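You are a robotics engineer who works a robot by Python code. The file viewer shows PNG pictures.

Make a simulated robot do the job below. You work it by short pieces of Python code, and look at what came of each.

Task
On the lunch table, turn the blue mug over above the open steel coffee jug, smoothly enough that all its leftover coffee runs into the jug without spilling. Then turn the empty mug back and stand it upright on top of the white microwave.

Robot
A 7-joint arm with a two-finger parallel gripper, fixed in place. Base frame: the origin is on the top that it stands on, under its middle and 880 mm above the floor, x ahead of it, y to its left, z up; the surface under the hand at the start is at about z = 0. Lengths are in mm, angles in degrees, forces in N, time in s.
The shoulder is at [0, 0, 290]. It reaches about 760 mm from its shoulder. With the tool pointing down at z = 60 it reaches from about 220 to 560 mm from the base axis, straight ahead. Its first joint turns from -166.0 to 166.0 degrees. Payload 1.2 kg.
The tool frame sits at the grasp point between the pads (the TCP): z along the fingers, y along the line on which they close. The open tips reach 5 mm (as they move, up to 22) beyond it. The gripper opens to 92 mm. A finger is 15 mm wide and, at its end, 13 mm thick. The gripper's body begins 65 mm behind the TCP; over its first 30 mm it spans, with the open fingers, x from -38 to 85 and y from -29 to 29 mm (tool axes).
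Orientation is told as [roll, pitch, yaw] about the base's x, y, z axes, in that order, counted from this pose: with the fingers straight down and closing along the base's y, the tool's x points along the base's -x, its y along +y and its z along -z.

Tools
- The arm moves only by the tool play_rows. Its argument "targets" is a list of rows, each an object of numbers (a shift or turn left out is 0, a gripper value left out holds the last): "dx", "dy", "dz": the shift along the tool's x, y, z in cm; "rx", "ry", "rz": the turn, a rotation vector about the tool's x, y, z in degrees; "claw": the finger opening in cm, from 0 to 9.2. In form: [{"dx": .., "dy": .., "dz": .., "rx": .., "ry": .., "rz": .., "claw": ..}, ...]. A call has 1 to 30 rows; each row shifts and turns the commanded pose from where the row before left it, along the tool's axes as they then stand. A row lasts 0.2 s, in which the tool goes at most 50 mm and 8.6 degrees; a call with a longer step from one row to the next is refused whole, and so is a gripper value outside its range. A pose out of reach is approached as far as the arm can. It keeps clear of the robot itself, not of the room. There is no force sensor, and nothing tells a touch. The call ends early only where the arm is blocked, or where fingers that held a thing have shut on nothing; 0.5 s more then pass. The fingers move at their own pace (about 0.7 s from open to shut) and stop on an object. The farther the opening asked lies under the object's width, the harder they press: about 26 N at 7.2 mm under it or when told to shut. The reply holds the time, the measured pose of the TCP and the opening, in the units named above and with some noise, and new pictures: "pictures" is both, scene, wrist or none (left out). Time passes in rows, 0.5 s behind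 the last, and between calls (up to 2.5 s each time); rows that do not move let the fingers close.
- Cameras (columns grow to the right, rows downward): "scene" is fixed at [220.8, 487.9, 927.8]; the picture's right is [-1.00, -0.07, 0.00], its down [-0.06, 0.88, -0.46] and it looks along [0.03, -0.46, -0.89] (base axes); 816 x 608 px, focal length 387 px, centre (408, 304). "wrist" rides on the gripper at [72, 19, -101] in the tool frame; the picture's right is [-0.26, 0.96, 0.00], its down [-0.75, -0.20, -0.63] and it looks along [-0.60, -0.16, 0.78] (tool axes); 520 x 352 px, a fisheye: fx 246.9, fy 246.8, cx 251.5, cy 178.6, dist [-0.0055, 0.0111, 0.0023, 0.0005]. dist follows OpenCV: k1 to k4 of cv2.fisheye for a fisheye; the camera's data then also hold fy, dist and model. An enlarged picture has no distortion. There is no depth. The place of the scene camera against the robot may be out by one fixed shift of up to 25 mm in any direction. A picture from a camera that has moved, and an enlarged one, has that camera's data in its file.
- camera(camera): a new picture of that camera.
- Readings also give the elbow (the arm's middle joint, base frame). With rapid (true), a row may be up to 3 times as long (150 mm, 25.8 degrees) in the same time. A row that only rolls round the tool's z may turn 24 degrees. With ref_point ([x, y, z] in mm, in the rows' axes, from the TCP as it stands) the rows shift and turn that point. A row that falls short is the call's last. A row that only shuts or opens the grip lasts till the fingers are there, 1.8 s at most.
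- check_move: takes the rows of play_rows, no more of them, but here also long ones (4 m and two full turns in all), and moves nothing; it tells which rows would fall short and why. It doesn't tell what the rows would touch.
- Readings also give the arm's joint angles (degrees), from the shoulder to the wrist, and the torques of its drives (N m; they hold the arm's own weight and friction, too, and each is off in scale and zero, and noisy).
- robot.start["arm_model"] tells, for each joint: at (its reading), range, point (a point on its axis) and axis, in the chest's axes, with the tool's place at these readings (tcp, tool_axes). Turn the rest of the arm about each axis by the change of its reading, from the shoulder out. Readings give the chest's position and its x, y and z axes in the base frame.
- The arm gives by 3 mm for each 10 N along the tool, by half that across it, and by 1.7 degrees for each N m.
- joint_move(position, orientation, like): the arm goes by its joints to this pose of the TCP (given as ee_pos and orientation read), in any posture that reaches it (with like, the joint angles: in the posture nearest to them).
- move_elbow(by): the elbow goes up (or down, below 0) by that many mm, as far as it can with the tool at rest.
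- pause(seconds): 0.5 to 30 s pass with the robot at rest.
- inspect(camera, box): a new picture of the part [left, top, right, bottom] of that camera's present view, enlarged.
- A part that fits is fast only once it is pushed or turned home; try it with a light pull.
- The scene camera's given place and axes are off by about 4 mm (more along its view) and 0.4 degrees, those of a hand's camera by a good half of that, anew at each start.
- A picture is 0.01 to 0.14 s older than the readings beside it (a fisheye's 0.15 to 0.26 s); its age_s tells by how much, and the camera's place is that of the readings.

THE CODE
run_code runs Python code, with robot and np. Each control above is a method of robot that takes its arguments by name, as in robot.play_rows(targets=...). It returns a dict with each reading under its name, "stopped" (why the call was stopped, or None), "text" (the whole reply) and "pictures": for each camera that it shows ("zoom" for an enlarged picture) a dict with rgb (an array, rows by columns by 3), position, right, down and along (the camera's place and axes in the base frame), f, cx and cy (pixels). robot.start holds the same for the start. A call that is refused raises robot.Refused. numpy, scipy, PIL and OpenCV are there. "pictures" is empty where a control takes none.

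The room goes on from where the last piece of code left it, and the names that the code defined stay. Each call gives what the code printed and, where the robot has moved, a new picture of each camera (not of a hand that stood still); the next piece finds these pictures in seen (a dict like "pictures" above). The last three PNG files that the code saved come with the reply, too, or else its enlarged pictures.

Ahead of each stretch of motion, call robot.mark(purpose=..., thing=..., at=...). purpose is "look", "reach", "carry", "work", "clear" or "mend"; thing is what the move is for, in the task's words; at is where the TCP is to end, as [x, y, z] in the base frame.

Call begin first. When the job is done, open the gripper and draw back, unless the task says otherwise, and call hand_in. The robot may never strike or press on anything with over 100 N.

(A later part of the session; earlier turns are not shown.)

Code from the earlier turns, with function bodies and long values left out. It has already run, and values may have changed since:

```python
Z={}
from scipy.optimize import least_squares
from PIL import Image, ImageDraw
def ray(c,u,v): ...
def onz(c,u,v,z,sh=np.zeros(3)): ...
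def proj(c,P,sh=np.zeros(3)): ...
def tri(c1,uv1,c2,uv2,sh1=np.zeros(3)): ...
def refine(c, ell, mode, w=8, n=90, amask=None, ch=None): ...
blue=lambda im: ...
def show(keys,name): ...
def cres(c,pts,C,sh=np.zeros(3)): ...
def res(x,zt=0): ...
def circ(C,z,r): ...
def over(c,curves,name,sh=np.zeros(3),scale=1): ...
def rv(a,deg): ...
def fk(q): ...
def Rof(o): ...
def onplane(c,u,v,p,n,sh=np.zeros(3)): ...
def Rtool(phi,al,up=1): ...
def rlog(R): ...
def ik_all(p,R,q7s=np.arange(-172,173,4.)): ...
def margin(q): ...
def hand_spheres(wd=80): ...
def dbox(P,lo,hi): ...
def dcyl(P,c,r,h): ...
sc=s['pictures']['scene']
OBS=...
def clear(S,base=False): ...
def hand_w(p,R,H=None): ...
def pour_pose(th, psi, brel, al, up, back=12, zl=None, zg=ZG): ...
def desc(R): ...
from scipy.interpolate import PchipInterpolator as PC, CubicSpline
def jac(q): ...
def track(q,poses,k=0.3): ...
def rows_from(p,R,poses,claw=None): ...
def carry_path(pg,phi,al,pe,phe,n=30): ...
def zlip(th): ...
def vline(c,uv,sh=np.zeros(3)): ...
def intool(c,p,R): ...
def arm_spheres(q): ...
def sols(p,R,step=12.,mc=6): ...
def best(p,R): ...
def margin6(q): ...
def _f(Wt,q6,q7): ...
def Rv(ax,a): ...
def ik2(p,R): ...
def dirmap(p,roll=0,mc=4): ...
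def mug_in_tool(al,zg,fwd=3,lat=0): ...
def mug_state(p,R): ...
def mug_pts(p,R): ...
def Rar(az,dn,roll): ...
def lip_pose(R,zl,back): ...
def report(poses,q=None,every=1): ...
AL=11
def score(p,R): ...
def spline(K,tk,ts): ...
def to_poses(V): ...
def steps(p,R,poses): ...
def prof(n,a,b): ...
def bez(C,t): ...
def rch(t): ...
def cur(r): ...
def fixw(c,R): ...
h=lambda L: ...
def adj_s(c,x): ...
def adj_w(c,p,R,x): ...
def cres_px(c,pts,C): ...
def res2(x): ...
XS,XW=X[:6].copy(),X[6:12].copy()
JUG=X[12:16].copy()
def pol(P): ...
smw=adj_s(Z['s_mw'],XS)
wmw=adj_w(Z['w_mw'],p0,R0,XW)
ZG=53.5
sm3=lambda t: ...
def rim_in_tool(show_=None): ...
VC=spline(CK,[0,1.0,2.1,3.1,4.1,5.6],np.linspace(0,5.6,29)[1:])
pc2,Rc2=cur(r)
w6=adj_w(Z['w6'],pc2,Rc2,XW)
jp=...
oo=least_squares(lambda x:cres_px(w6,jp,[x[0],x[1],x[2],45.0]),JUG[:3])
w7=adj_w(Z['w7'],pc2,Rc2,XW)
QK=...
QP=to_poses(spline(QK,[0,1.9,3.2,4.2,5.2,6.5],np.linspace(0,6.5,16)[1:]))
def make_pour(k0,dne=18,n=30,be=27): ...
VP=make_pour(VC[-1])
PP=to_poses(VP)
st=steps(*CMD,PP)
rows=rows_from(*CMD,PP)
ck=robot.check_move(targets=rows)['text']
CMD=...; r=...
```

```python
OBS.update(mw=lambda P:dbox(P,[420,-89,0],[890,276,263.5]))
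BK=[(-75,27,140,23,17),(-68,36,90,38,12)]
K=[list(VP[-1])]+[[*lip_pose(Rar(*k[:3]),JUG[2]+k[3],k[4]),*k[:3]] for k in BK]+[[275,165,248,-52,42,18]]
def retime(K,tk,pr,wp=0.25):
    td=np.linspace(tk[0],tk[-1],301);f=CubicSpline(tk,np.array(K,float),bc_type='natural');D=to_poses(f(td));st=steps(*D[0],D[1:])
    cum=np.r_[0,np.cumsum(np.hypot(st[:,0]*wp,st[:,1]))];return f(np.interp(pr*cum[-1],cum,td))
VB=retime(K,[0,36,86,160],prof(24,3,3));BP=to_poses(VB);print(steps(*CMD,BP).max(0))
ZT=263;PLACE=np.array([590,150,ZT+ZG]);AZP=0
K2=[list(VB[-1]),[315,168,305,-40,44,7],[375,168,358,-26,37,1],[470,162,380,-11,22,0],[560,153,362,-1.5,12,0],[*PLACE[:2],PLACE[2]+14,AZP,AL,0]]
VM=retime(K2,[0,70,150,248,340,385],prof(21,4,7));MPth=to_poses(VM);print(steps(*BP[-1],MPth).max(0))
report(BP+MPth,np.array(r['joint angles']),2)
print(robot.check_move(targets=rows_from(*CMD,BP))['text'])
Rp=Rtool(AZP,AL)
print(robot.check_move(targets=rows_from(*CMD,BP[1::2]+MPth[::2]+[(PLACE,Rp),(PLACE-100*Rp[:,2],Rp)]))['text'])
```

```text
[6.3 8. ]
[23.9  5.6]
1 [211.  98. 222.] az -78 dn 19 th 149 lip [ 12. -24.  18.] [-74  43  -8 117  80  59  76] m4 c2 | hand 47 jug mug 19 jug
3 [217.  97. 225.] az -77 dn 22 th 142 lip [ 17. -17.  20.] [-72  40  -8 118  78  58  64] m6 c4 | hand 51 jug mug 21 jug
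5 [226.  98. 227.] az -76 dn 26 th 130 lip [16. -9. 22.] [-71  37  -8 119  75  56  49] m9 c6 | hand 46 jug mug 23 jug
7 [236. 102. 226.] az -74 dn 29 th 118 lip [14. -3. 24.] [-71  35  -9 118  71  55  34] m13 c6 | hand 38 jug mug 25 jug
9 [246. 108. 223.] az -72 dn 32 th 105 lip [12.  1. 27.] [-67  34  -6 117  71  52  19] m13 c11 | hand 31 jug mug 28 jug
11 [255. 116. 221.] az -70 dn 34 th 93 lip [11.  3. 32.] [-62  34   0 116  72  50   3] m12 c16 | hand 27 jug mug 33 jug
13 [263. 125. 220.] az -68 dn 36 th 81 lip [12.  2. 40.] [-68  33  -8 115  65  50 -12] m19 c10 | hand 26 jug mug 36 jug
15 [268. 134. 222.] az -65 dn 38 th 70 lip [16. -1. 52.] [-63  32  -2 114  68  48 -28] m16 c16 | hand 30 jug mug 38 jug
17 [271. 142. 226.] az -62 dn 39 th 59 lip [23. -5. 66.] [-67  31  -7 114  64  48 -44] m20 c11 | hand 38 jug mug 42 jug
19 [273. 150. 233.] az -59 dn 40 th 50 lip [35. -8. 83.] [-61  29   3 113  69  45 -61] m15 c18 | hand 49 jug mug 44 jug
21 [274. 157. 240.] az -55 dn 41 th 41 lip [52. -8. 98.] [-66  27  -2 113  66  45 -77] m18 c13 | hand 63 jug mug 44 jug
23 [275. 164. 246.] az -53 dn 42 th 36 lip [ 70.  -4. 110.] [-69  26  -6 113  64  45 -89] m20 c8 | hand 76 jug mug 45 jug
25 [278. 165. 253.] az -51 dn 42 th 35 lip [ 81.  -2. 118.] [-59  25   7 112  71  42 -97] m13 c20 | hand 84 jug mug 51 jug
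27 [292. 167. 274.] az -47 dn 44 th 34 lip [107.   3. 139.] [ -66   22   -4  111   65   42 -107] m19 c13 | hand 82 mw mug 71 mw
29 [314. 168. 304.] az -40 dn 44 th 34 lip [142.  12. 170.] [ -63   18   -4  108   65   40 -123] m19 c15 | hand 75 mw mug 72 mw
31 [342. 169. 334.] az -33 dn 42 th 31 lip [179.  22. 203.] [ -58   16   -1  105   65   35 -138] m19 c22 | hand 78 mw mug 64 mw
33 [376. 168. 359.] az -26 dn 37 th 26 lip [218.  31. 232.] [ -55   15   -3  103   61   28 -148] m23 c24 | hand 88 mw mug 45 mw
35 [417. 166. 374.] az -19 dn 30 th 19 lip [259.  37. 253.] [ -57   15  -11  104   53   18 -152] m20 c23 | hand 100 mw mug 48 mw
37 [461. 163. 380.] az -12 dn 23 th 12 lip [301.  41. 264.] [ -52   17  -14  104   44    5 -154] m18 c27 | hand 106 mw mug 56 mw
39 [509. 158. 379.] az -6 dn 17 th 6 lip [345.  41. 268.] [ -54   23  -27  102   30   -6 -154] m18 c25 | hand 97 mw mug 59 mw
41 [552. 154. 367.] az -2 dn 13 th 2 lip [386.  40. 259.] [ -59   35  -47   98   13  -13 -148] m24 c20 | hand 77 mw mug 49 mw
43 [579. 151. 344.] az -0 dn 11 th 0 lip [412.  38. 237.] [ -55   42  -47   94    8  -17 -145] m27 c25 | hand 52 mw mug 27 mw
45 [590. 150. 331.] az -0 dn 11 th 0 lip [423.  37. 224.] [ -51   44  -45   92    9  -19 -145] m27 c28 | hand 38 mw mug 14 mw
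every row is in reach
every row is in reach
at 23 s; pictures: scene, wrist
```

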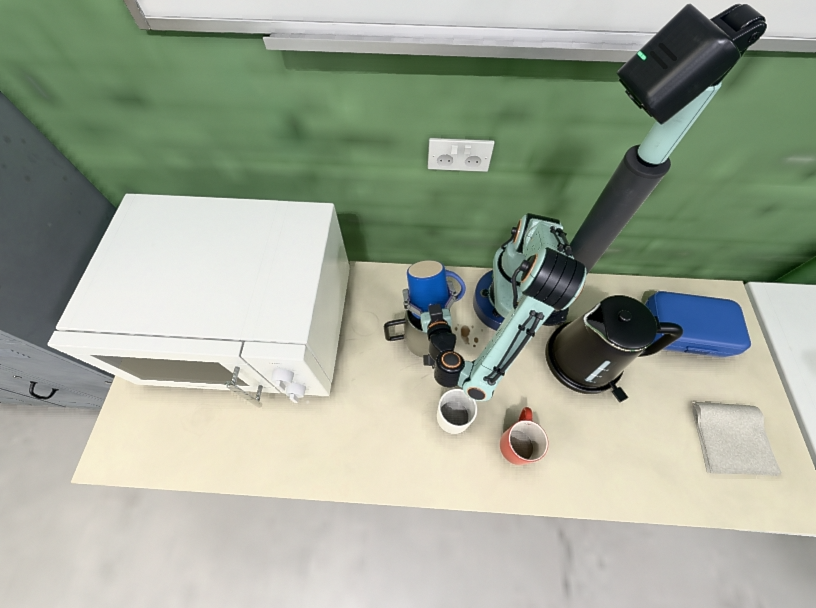

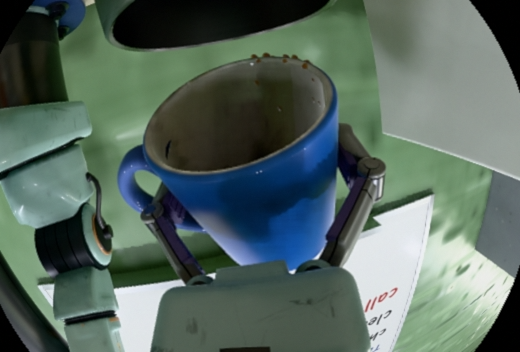

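```python
robot.mark(purpose='work',thing='turn the empty blue mug back',at=[float(v) for v in BP[-1][0].round()])
r=robot.play_rows(targets=rows_from(*CMD,BP),pictures='wrist');print(r['text'],r['stopped']);CMD=BP[-1]
Image.fromarray(r['pictures']['wrist']['rgb']).resize((1040,704),Image.BICUBIC).save('a.png')
pc4,Rc4=cur(r)
if r['stopped'] is None and np.linalg.norm(pc4-CMD[0])<5 and np.degrees(np.linalg.norm(rlog(CMD[1].T@Rc4)))<2:
    robot.mark(purpose='carry',thing='blue mug to the top of the white microwave',at=[float(v) for v in PLACE.round()])
    r=robot.play_rows(targets=rows_from(*CMD,MPth));print(r['text'],r['stopped']);CMD=MPth[-1]
    pc5,Rc5=cur(r);print('meas-cmd',pc5-CMD[0],np.degrees(rlog(CMD[1].T@Rc5)),mug_state(pc5,Rc5)[2])
    print(rim_in_tool())
    Z['w8']=robot.inspect(camera='wrist',box=[40,0,330,200])['pictures']['zoom'];Image.fromarray(Z['w8']['rgb']).save('b.png')
    Z['s8']=robot.inspect(camera='scene',box=[350,250,520,390])['pictures']['zoom'];Image.fromarray(Z['s8']['rgb']).save('c.png')
```

```text
time: 28.8
ee_pos: [274.3, 164.9, 249.2]
orientation: [-19.1, 45.1, 102.1]
grip_width: 77.9
joint angles: [-80.2, 26.5, -20.1, 114.1, 56.3, 46.6, -90.2]
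joint torques: [0.19, -7.26, -1.33, -2.25, 1.21, -0.36, 0.02]
elbow: [37.2, 151.1, 537.7]
joints allow a turn about the tool's z of: [260.0, -10.0]
chest position: [0.4, -0.0, 289.3]
chest axes: [[1.0, 0.0, 0.0], [0.0, 1.0, 0.0], [0.0, 0.0, 1.0]] None
time: 33.6
ee_pos: [589.5, 150.0, 330.5]
orientation: [-1.6, 79.0, 178.4]
grip_width: 77.9
joint angles: [-44.2, 40.3, -31.9, 91.8, 14.1, -19.9, -151.0]
joint torques: [0.92, -10.03, -2.3, -4.81, 0.88, -1.26, 0.07]
elbow: [161.1, 133.3, 494.9]
joints allow a turn about the tool's z of: [360.0, -100.0]
chest position: [0.4, -0.0, 289.3]
chest axes: [[1.0, 0.0, -0.0001], [0.0, 1.0, 0.0], [0.0001, 0.0, 1.0]] None
meas-cmd [-0.5  0.  -0. ] [0.  0.  0.3] 0.3052848340400078
(array([-0.4,  0.1,  1.1, -0.7,  0.2]), 0.28)
at 34 s; pictures: scene, wrist, a.png, b.png, c.png
```

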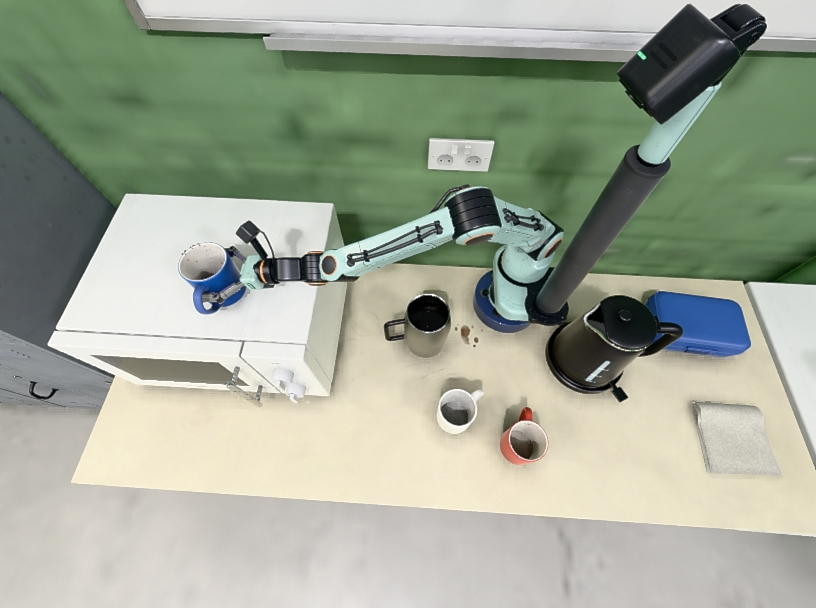

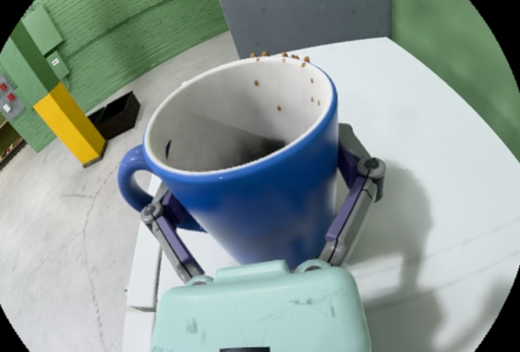

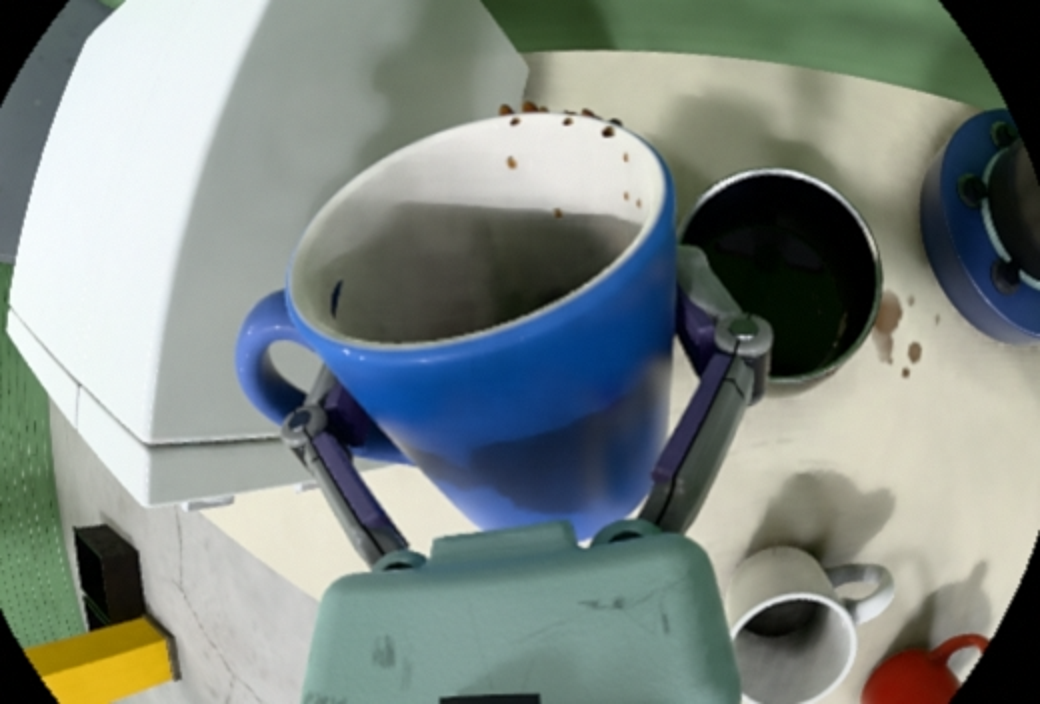

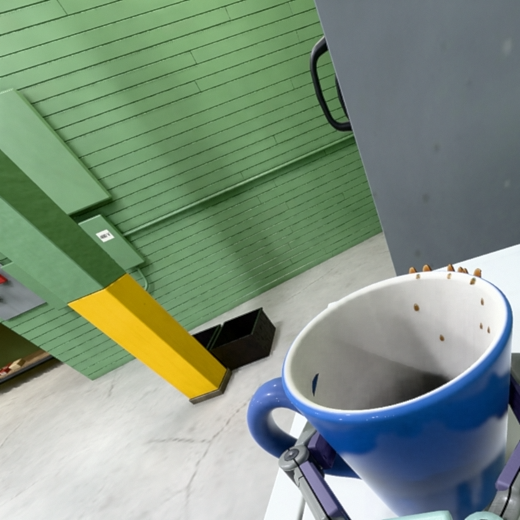

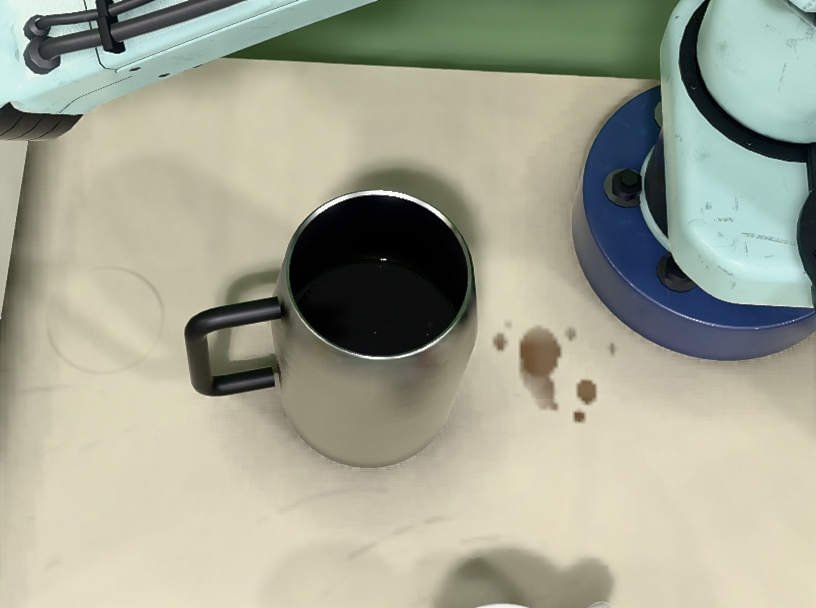

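```python
Z['w9']=robot.inspect(camera='wrist',box=[100,250,190,340])['pictures']['zoom']
Z['s9']=robot.inspect(camera='scene',box=[190,300,300,390])['pictures']['zoom']
Z['s10']=robot.inspect(camera='scene',box=[160,215,290,325])['pictures']['zoom']
w9=adj_w(Z['w9'],pc5,Rc5,XW)
print(proj(w9,[[537,246,263],[537,246,260],[535,274,263]]))
s10=adj_s(Z['s10'],XS);b_=mug_state(pc5,Rc5)[0];print(b_)
over(s10,[circ(b_+[1,0,0],b_[2]+94.6,38.1)],'c.png');Image.fromarray(Z['w9']['rgb']).save('a.png');Image.fromarray(Z['s9']['rgb']).save('b.png')
```

```text
[[354.1 264.2]
 [363.9 266.9]
 [215.8 293.7]]
[586.5 150.3 277. ]
at 34 s; pictures: c.png, a.png, b.png
```

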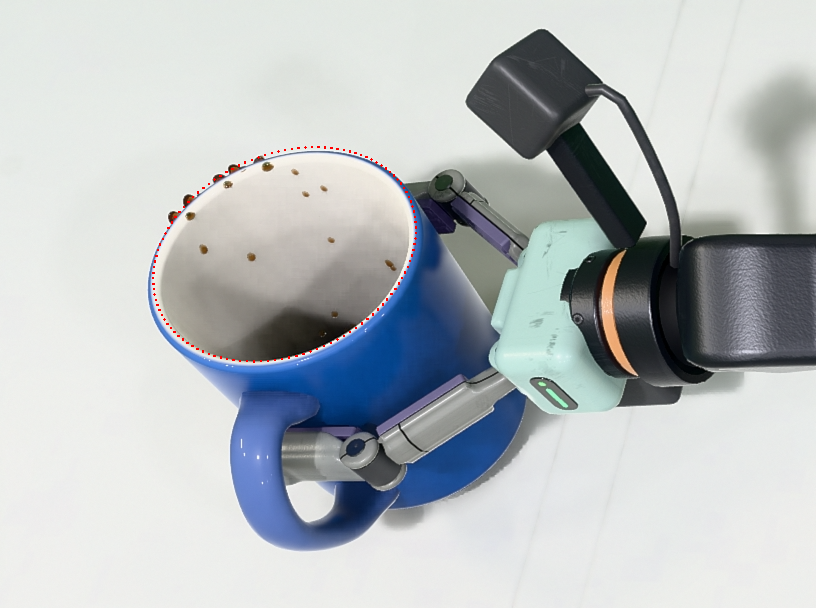

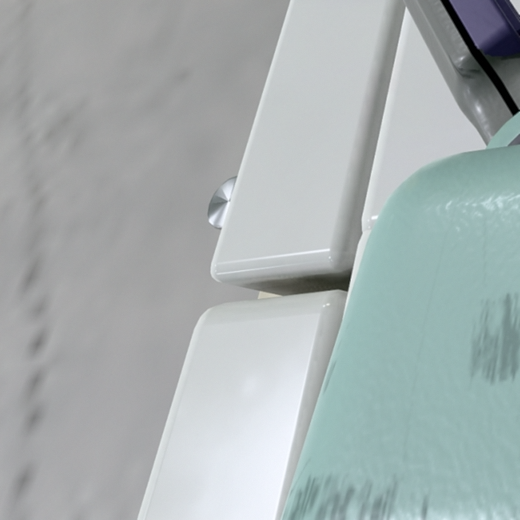

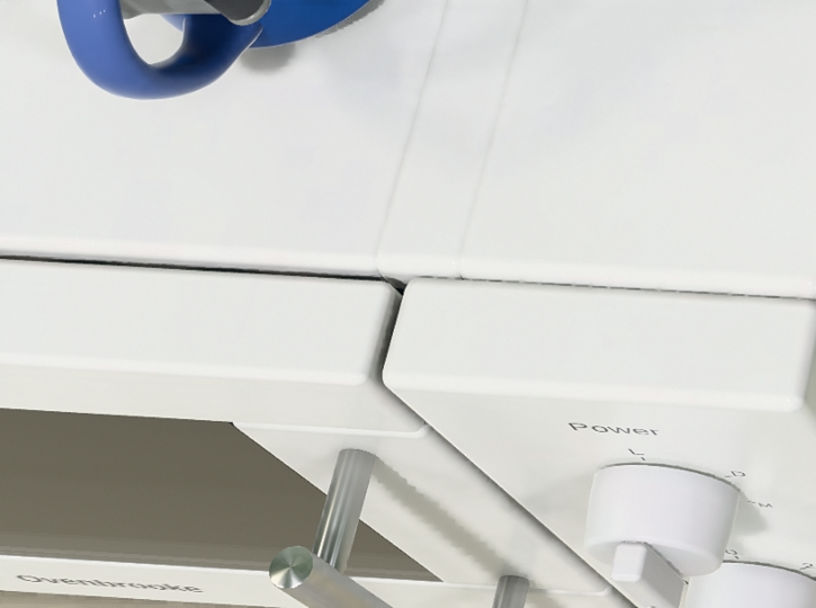

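```python
s9=adj_s(Z['s9'],XS)
for dsh in (np.zeros(3),np.array([0,-1.,0])):
    print([tri(s9,a,w9,b,dsh) for a,b in [((385,376),(204,313)),((411,281),(337,293)),((364,378),(213,270)),((390,285),(336,255)),((292,567),(229,203))]])
```

```text
[(array([531.7, 274.1, 264.3]), np.float64(0.32287393576888374)), (array([532.3, 247.5, 263.8]), np.float64(0.8035722156313572)), (array([537.9, 274.9, 263.9]), np.float64(1.6460214046217203)), (array([537.9, 249.1, 264. ]), np.float64(1.601043802002323)), (array([562.5, 314.7, 222.2]), np.float64(0.152695427587097))]
[(array([531.5, 273.3, 265.1]), np.float64(0.5383933953516477)), (array([532. , 246.9, 264.6]), np.float64(1.0417398558143687)), (array([537.7, 274.1, 264.7]), np.float64(1.8346992419017327)), (array([537.6, 248.4, 264.8]), np.float64(1.8119631064052957)), (array([562.1, 313.9, 223. ]), np.float64(0.30117163850971745))]
at 34 s; pictures: none, as the robot has not moved
```

```python
DP=[(CMD[0]+np.array([0,0,-12.7])*t,CMD[1]) for t in prof(6,1,4)]
robot.mark(purpose='carry',thing='blue mug to the top of the white microwave',at=[float(v) for v in DP[-1][0].round()])
r=robot.play_rows(targets=rows_from(*CMD,DP));print(r['text'],r['stopped']);CMD=DP[-1]
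pc6,Rc6=cur(r);print('meas-cmd',pc6-CMD[0],np.degrees(rlog(CMD[1].T@Rc6)))
print(rim_in_tool())
Image.fromarray(robot.inspect(camera='scene',box=[160,215,290,325])['pictures']['zoom']['rgb']).save('a.png')
```

```text
time: 35.0
ee_pos: [589.6, 150.2, 324.7]
orientation: [0.5, 79.3, -179.5]
grip_width: 77.9
joint angles: [-44.2, 41.3, -31.8, 92.2, 14.8, -21.1, -150.4]
joint torques: [0.87, -3.59, -0.34, 0.85, -0.2, 1.08, 0.21]
elbow: [163.8, 133.9, 492.4]
joints allow a turn about the tool's z of: [360.0, -100.0]
chest position: [0.4, -0.0, 289.3]
chest axes: [[1.0, 0.0, 0.0002], [0.0, 1.0, 0.0], [-0.0002, 0.0, 1.0]] None
meas-cmd [-0.4  0.2  6.9] [-0.   0.3 -0.1]
(array([-0.4,  0. ,  1.2, -0.8,  0.2]), 0.25)
at 35 s; pictures: scene, wrist, a.png
```

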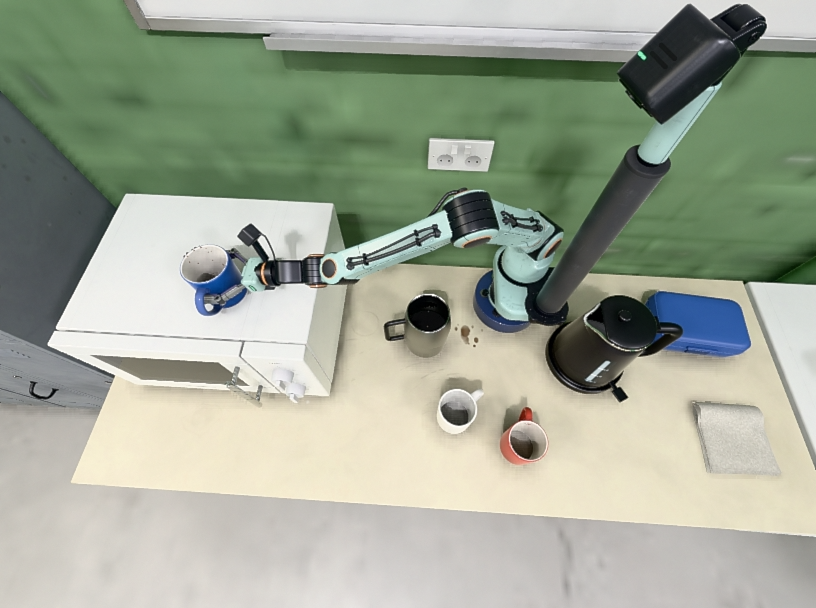

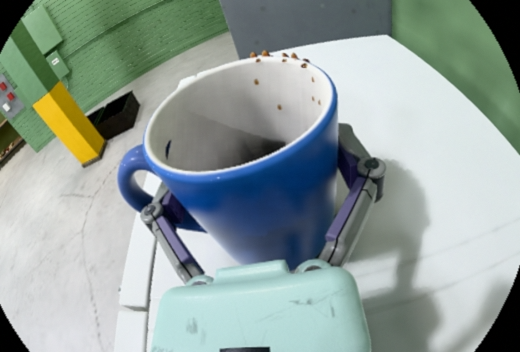

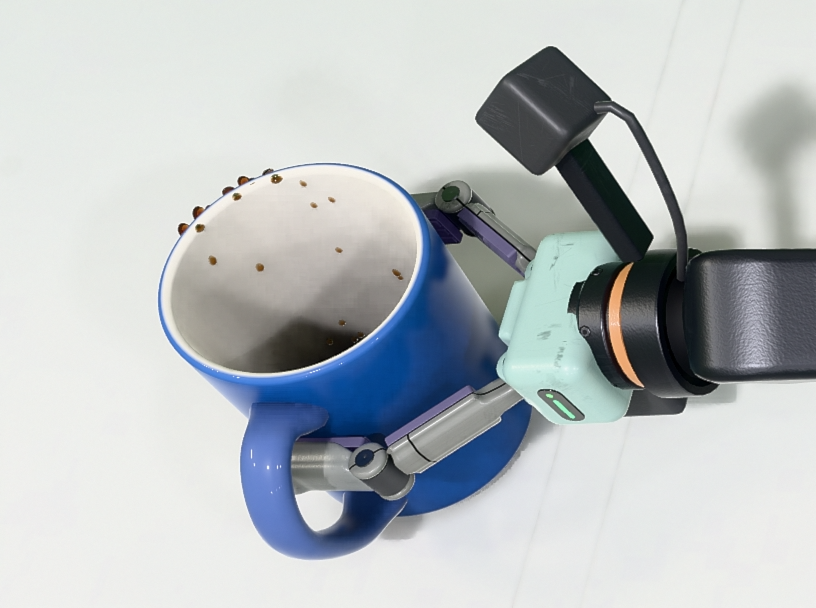

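```python
Rp=CMD[1];OUT=np.array([590,150,324.7])-95*Rp[:,2]+[0,0,22]
robot.mark(purpose='clear',thing='blue mug',at=[float(v) for v in OUT.round()])
UP=[(CMD[0]+np.array([0,0,5.0]),Rp)]
r=robot.play_rows(targets=rows_from(*CMD,UP));print(r['text'],r['stopped']);CMD=UP[-1]
if r['ee_pos'][2]<326.2:
    r=robot.play_rows(targets=[{'claw':8.8}]);print(r['text'],r['stopped'])
print(rim_in_tool())
Image.fromarray(robot.inspect(camera='scene',box=[160,215,290,325])['pictures']['zoom']['rgb']).save('a.png')
```

```text
time: 35.5
ee_pos: [589.4, 150.1, 324.8]
orientation: [0.7, 79.3, -179.4]
grip_width: 77.9
joint angles: [-44.2, 41.2, -31.8, 92.2, 14.8, -21.2, -150.5]
joint torques: [0.32, -8.48, -1.65, -1.94, 0.42, -0.17, 0.18]
elbow: [163.8, 133.9, 492.4]
joints allow a turn about the tool's z of: [360.0, -100.0]
chest position: [0.4, -0.0, 289.3]
chest axes: [[1.0, 0.0, 0.0], [0.0, 1.0, 0.0], [0.0, 0.0, 1.0]] None
time: 36.6
ee_pos: [589.1, 150.4, 322.0]
orientation: [0.7, 78.9, -179.2]
grip_width: 88.3
joint angles: [-44.1, 41.1, -31.9, 92.2, 14.4, -20.7, -150.7]
joint torques: [0.45, -9.02, -1.86, -3.33, 0.67, -0.71, 0.03]
elbow: [162.3, 133.2, 491.7]
joints allow a turn about the tool's z of: [360.0, -100.0]
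chest position: [0.4, -0.0, 289.3]
chest axes: [[1.0, 0.0, 0.0], [0.0, 1.0, 0.0], [0.0, 0.0, 1.0]] None
(array([ 1.1, -0.1,  0.9,  0.1,  0. ]), 0.37)
at 37 s; pictures: scene, wrist, a.png
```

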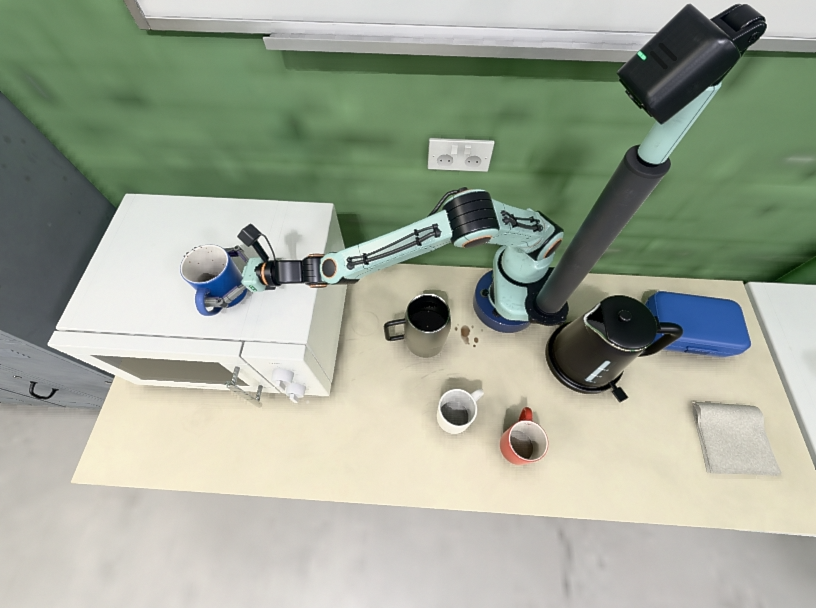

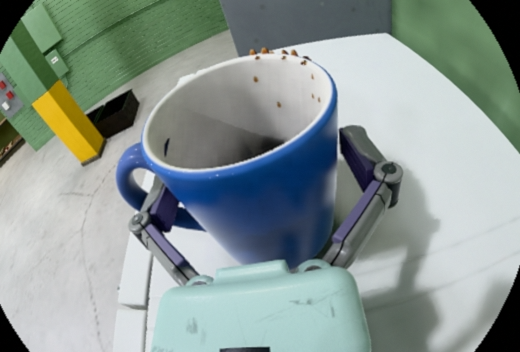

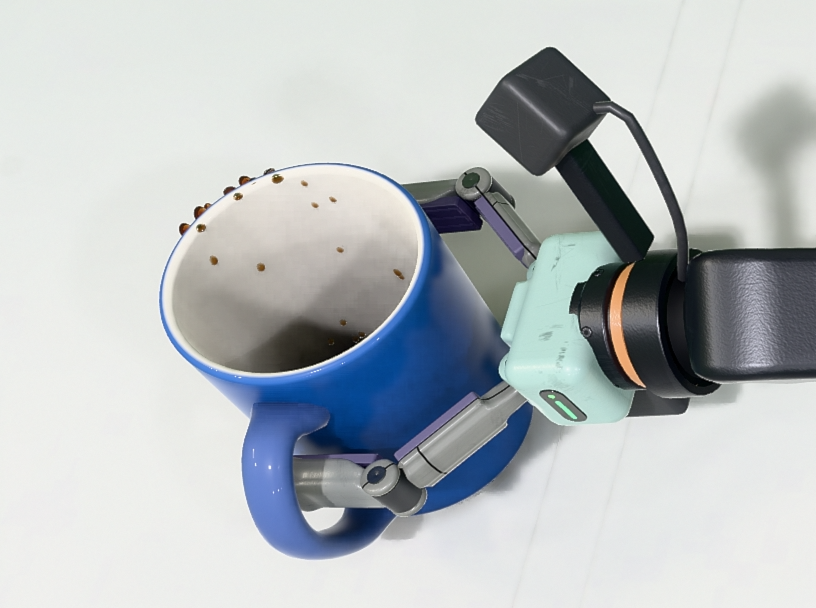

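```python
WP=[];cl_=[]
for t in prof(10,5,3):
    d=120*t;WP.append((CMD[0]-d*Rp[:,2]+np.array([0,0,1.5*min(1,d/10)+30*max(0,(d-35)/85)**2]),Rp));cl_.append(9.2 if d>60 else None)
print([p.round().tolist() for p,_ in WP])
rows=rows_from(*CMD,WP,cl_);ck=robot.check_move(targets=rows)['text'];print(ck)
if ck.startswith('every'):
    robot.mark(purpose='clear',thing='blue mug',at=[float(v) for v in WP[-1][0].round()])
    r=robot.play_rows(targets=rows);print(r['text'],r['stopped']);CMD=WP[-1]
    Image.fromarray(robot.inspect(camera='scene',box=[130,190,340,360])['pictures']['zoom']['rgb']).save('a.png')
    j=robot.inspect(camera='scene',box=[370,275,470,375])['pictures']['zoom']['rgb']
    Image.fromarray(np.hstack([Z['s_jug']['rgb'],j])).save('b.png')
    n_=robot.camera(camera='scene')['pictures']['scene']['rgb']
    Image.fromarray(np.clip(abs(n_.astype(int)-sc['rgb'].astype(int))*4,0,255).astype(np.uint8)).save('c.png')
```

```text
[[586.0, 150.0, 324.0], [578.0, 150.0, 327.0], [566.0, 150.0, 329.0], [552.0, 150.0, 332.0], [537.0, 150.0, 336.0], [521.0, 150.0, 343.0], [505.0, 150.0, 352.0], [490.0, 150.0, 362.0], [478.0, 150.0, 372.0], [472.0, 150.0, 377.0]]
every row is in reach
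time: 39.1
ee_pos: [472.7, 148.2, 375.7]
orientation: [0.9, 78.9, -179.1]
grip_width: 91.8
joint angles: [-60.0, 16.5, -31.5, 117.4, 29.0, -21.8, -153.0]
joint torques: [-0.02, -6.22, -0.67, -3.09, 0.69, -0.6, -0.03]
elbow: [69.2, 87.1, 562.2]
joints allow a turn about the tool's z of: [320.0, -20.0]
chest position: [0.4, -0.0, 289.3]
chest axes: [[1.0, 0.0, 0.0], [0.0, 1.0, 0.0], [0.0, 0.0, 1.0]] None
at 39 s; pictures: scene, wrist, a.png, b.png, c.png
```

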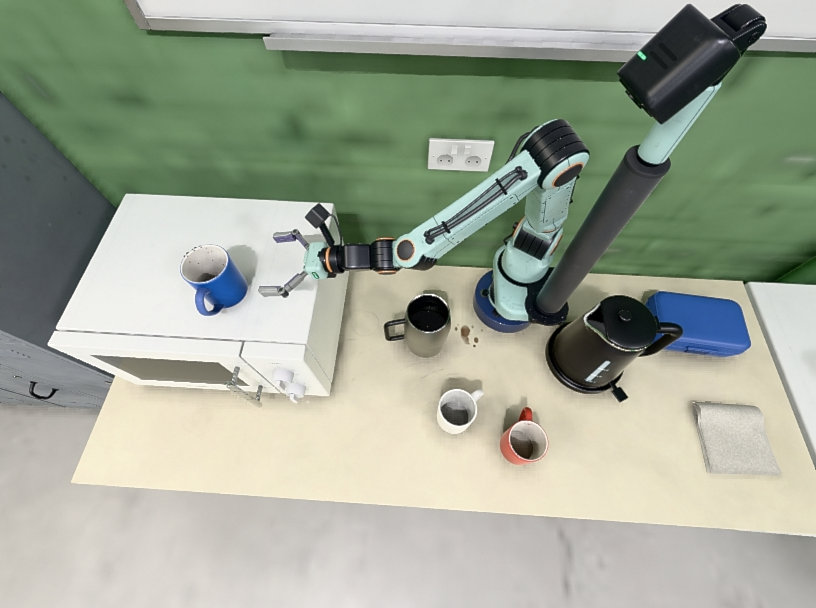

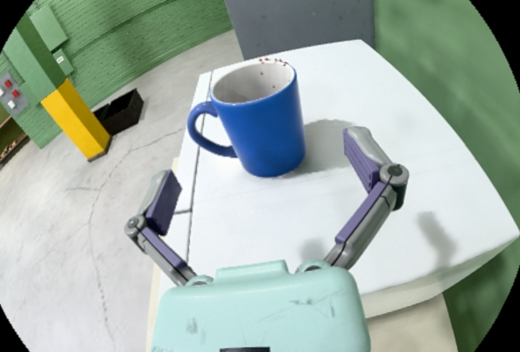

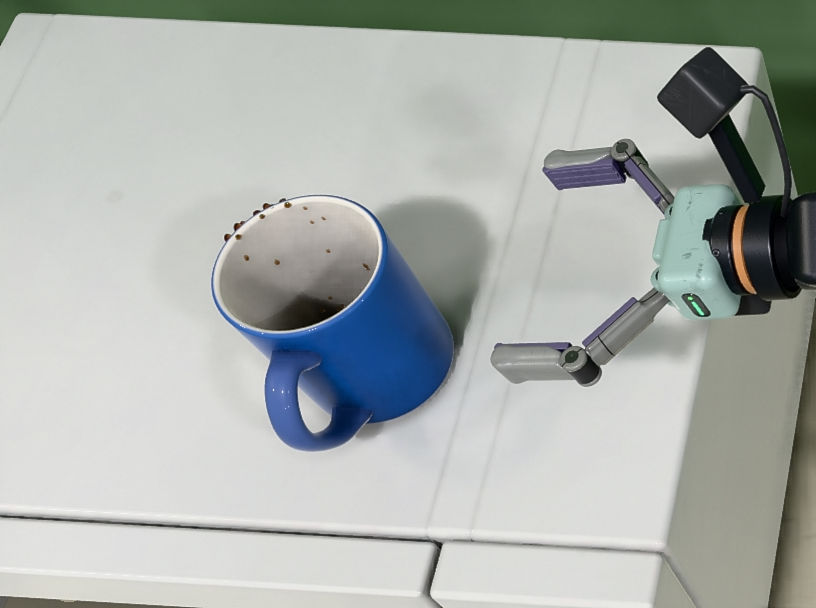

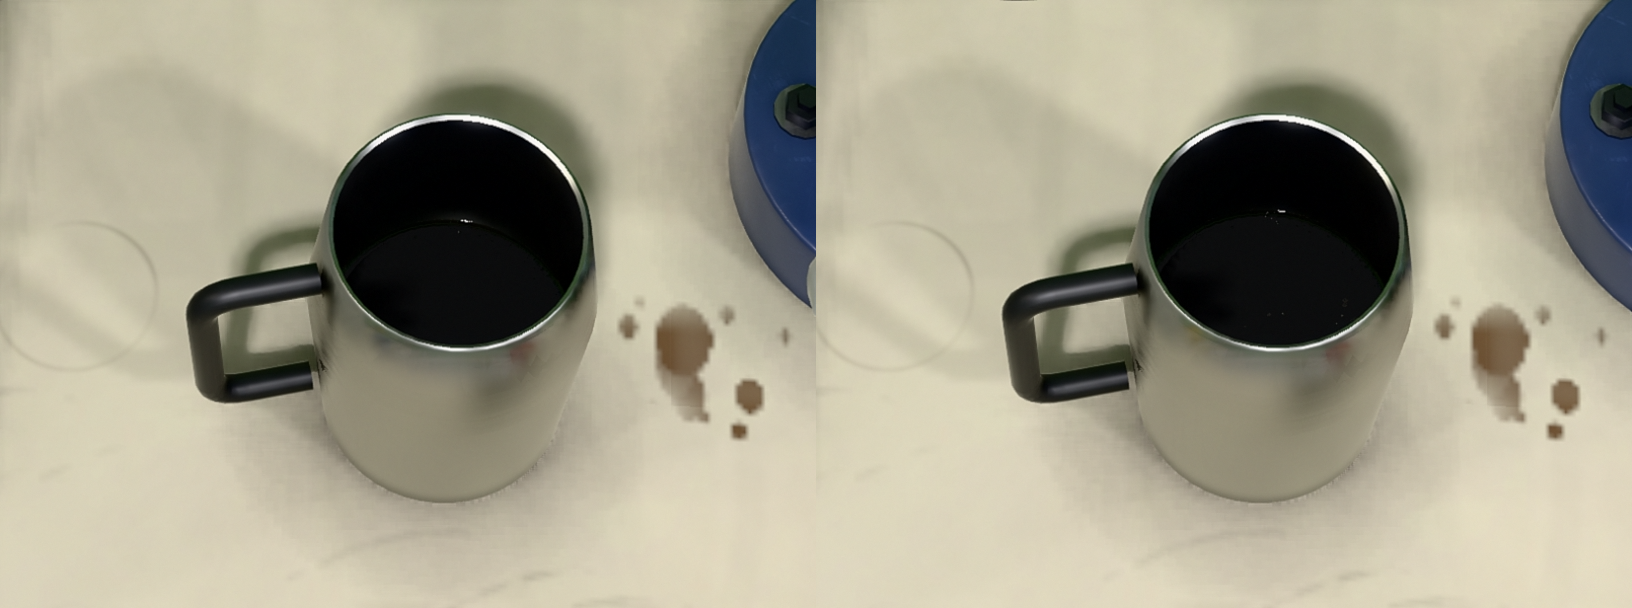

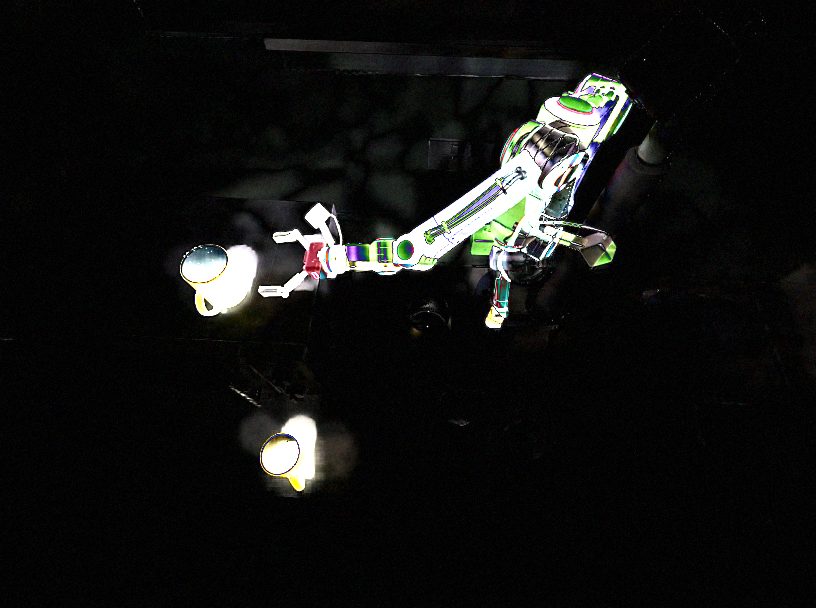

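Request:
hand_in()

```text
Handed in.
```

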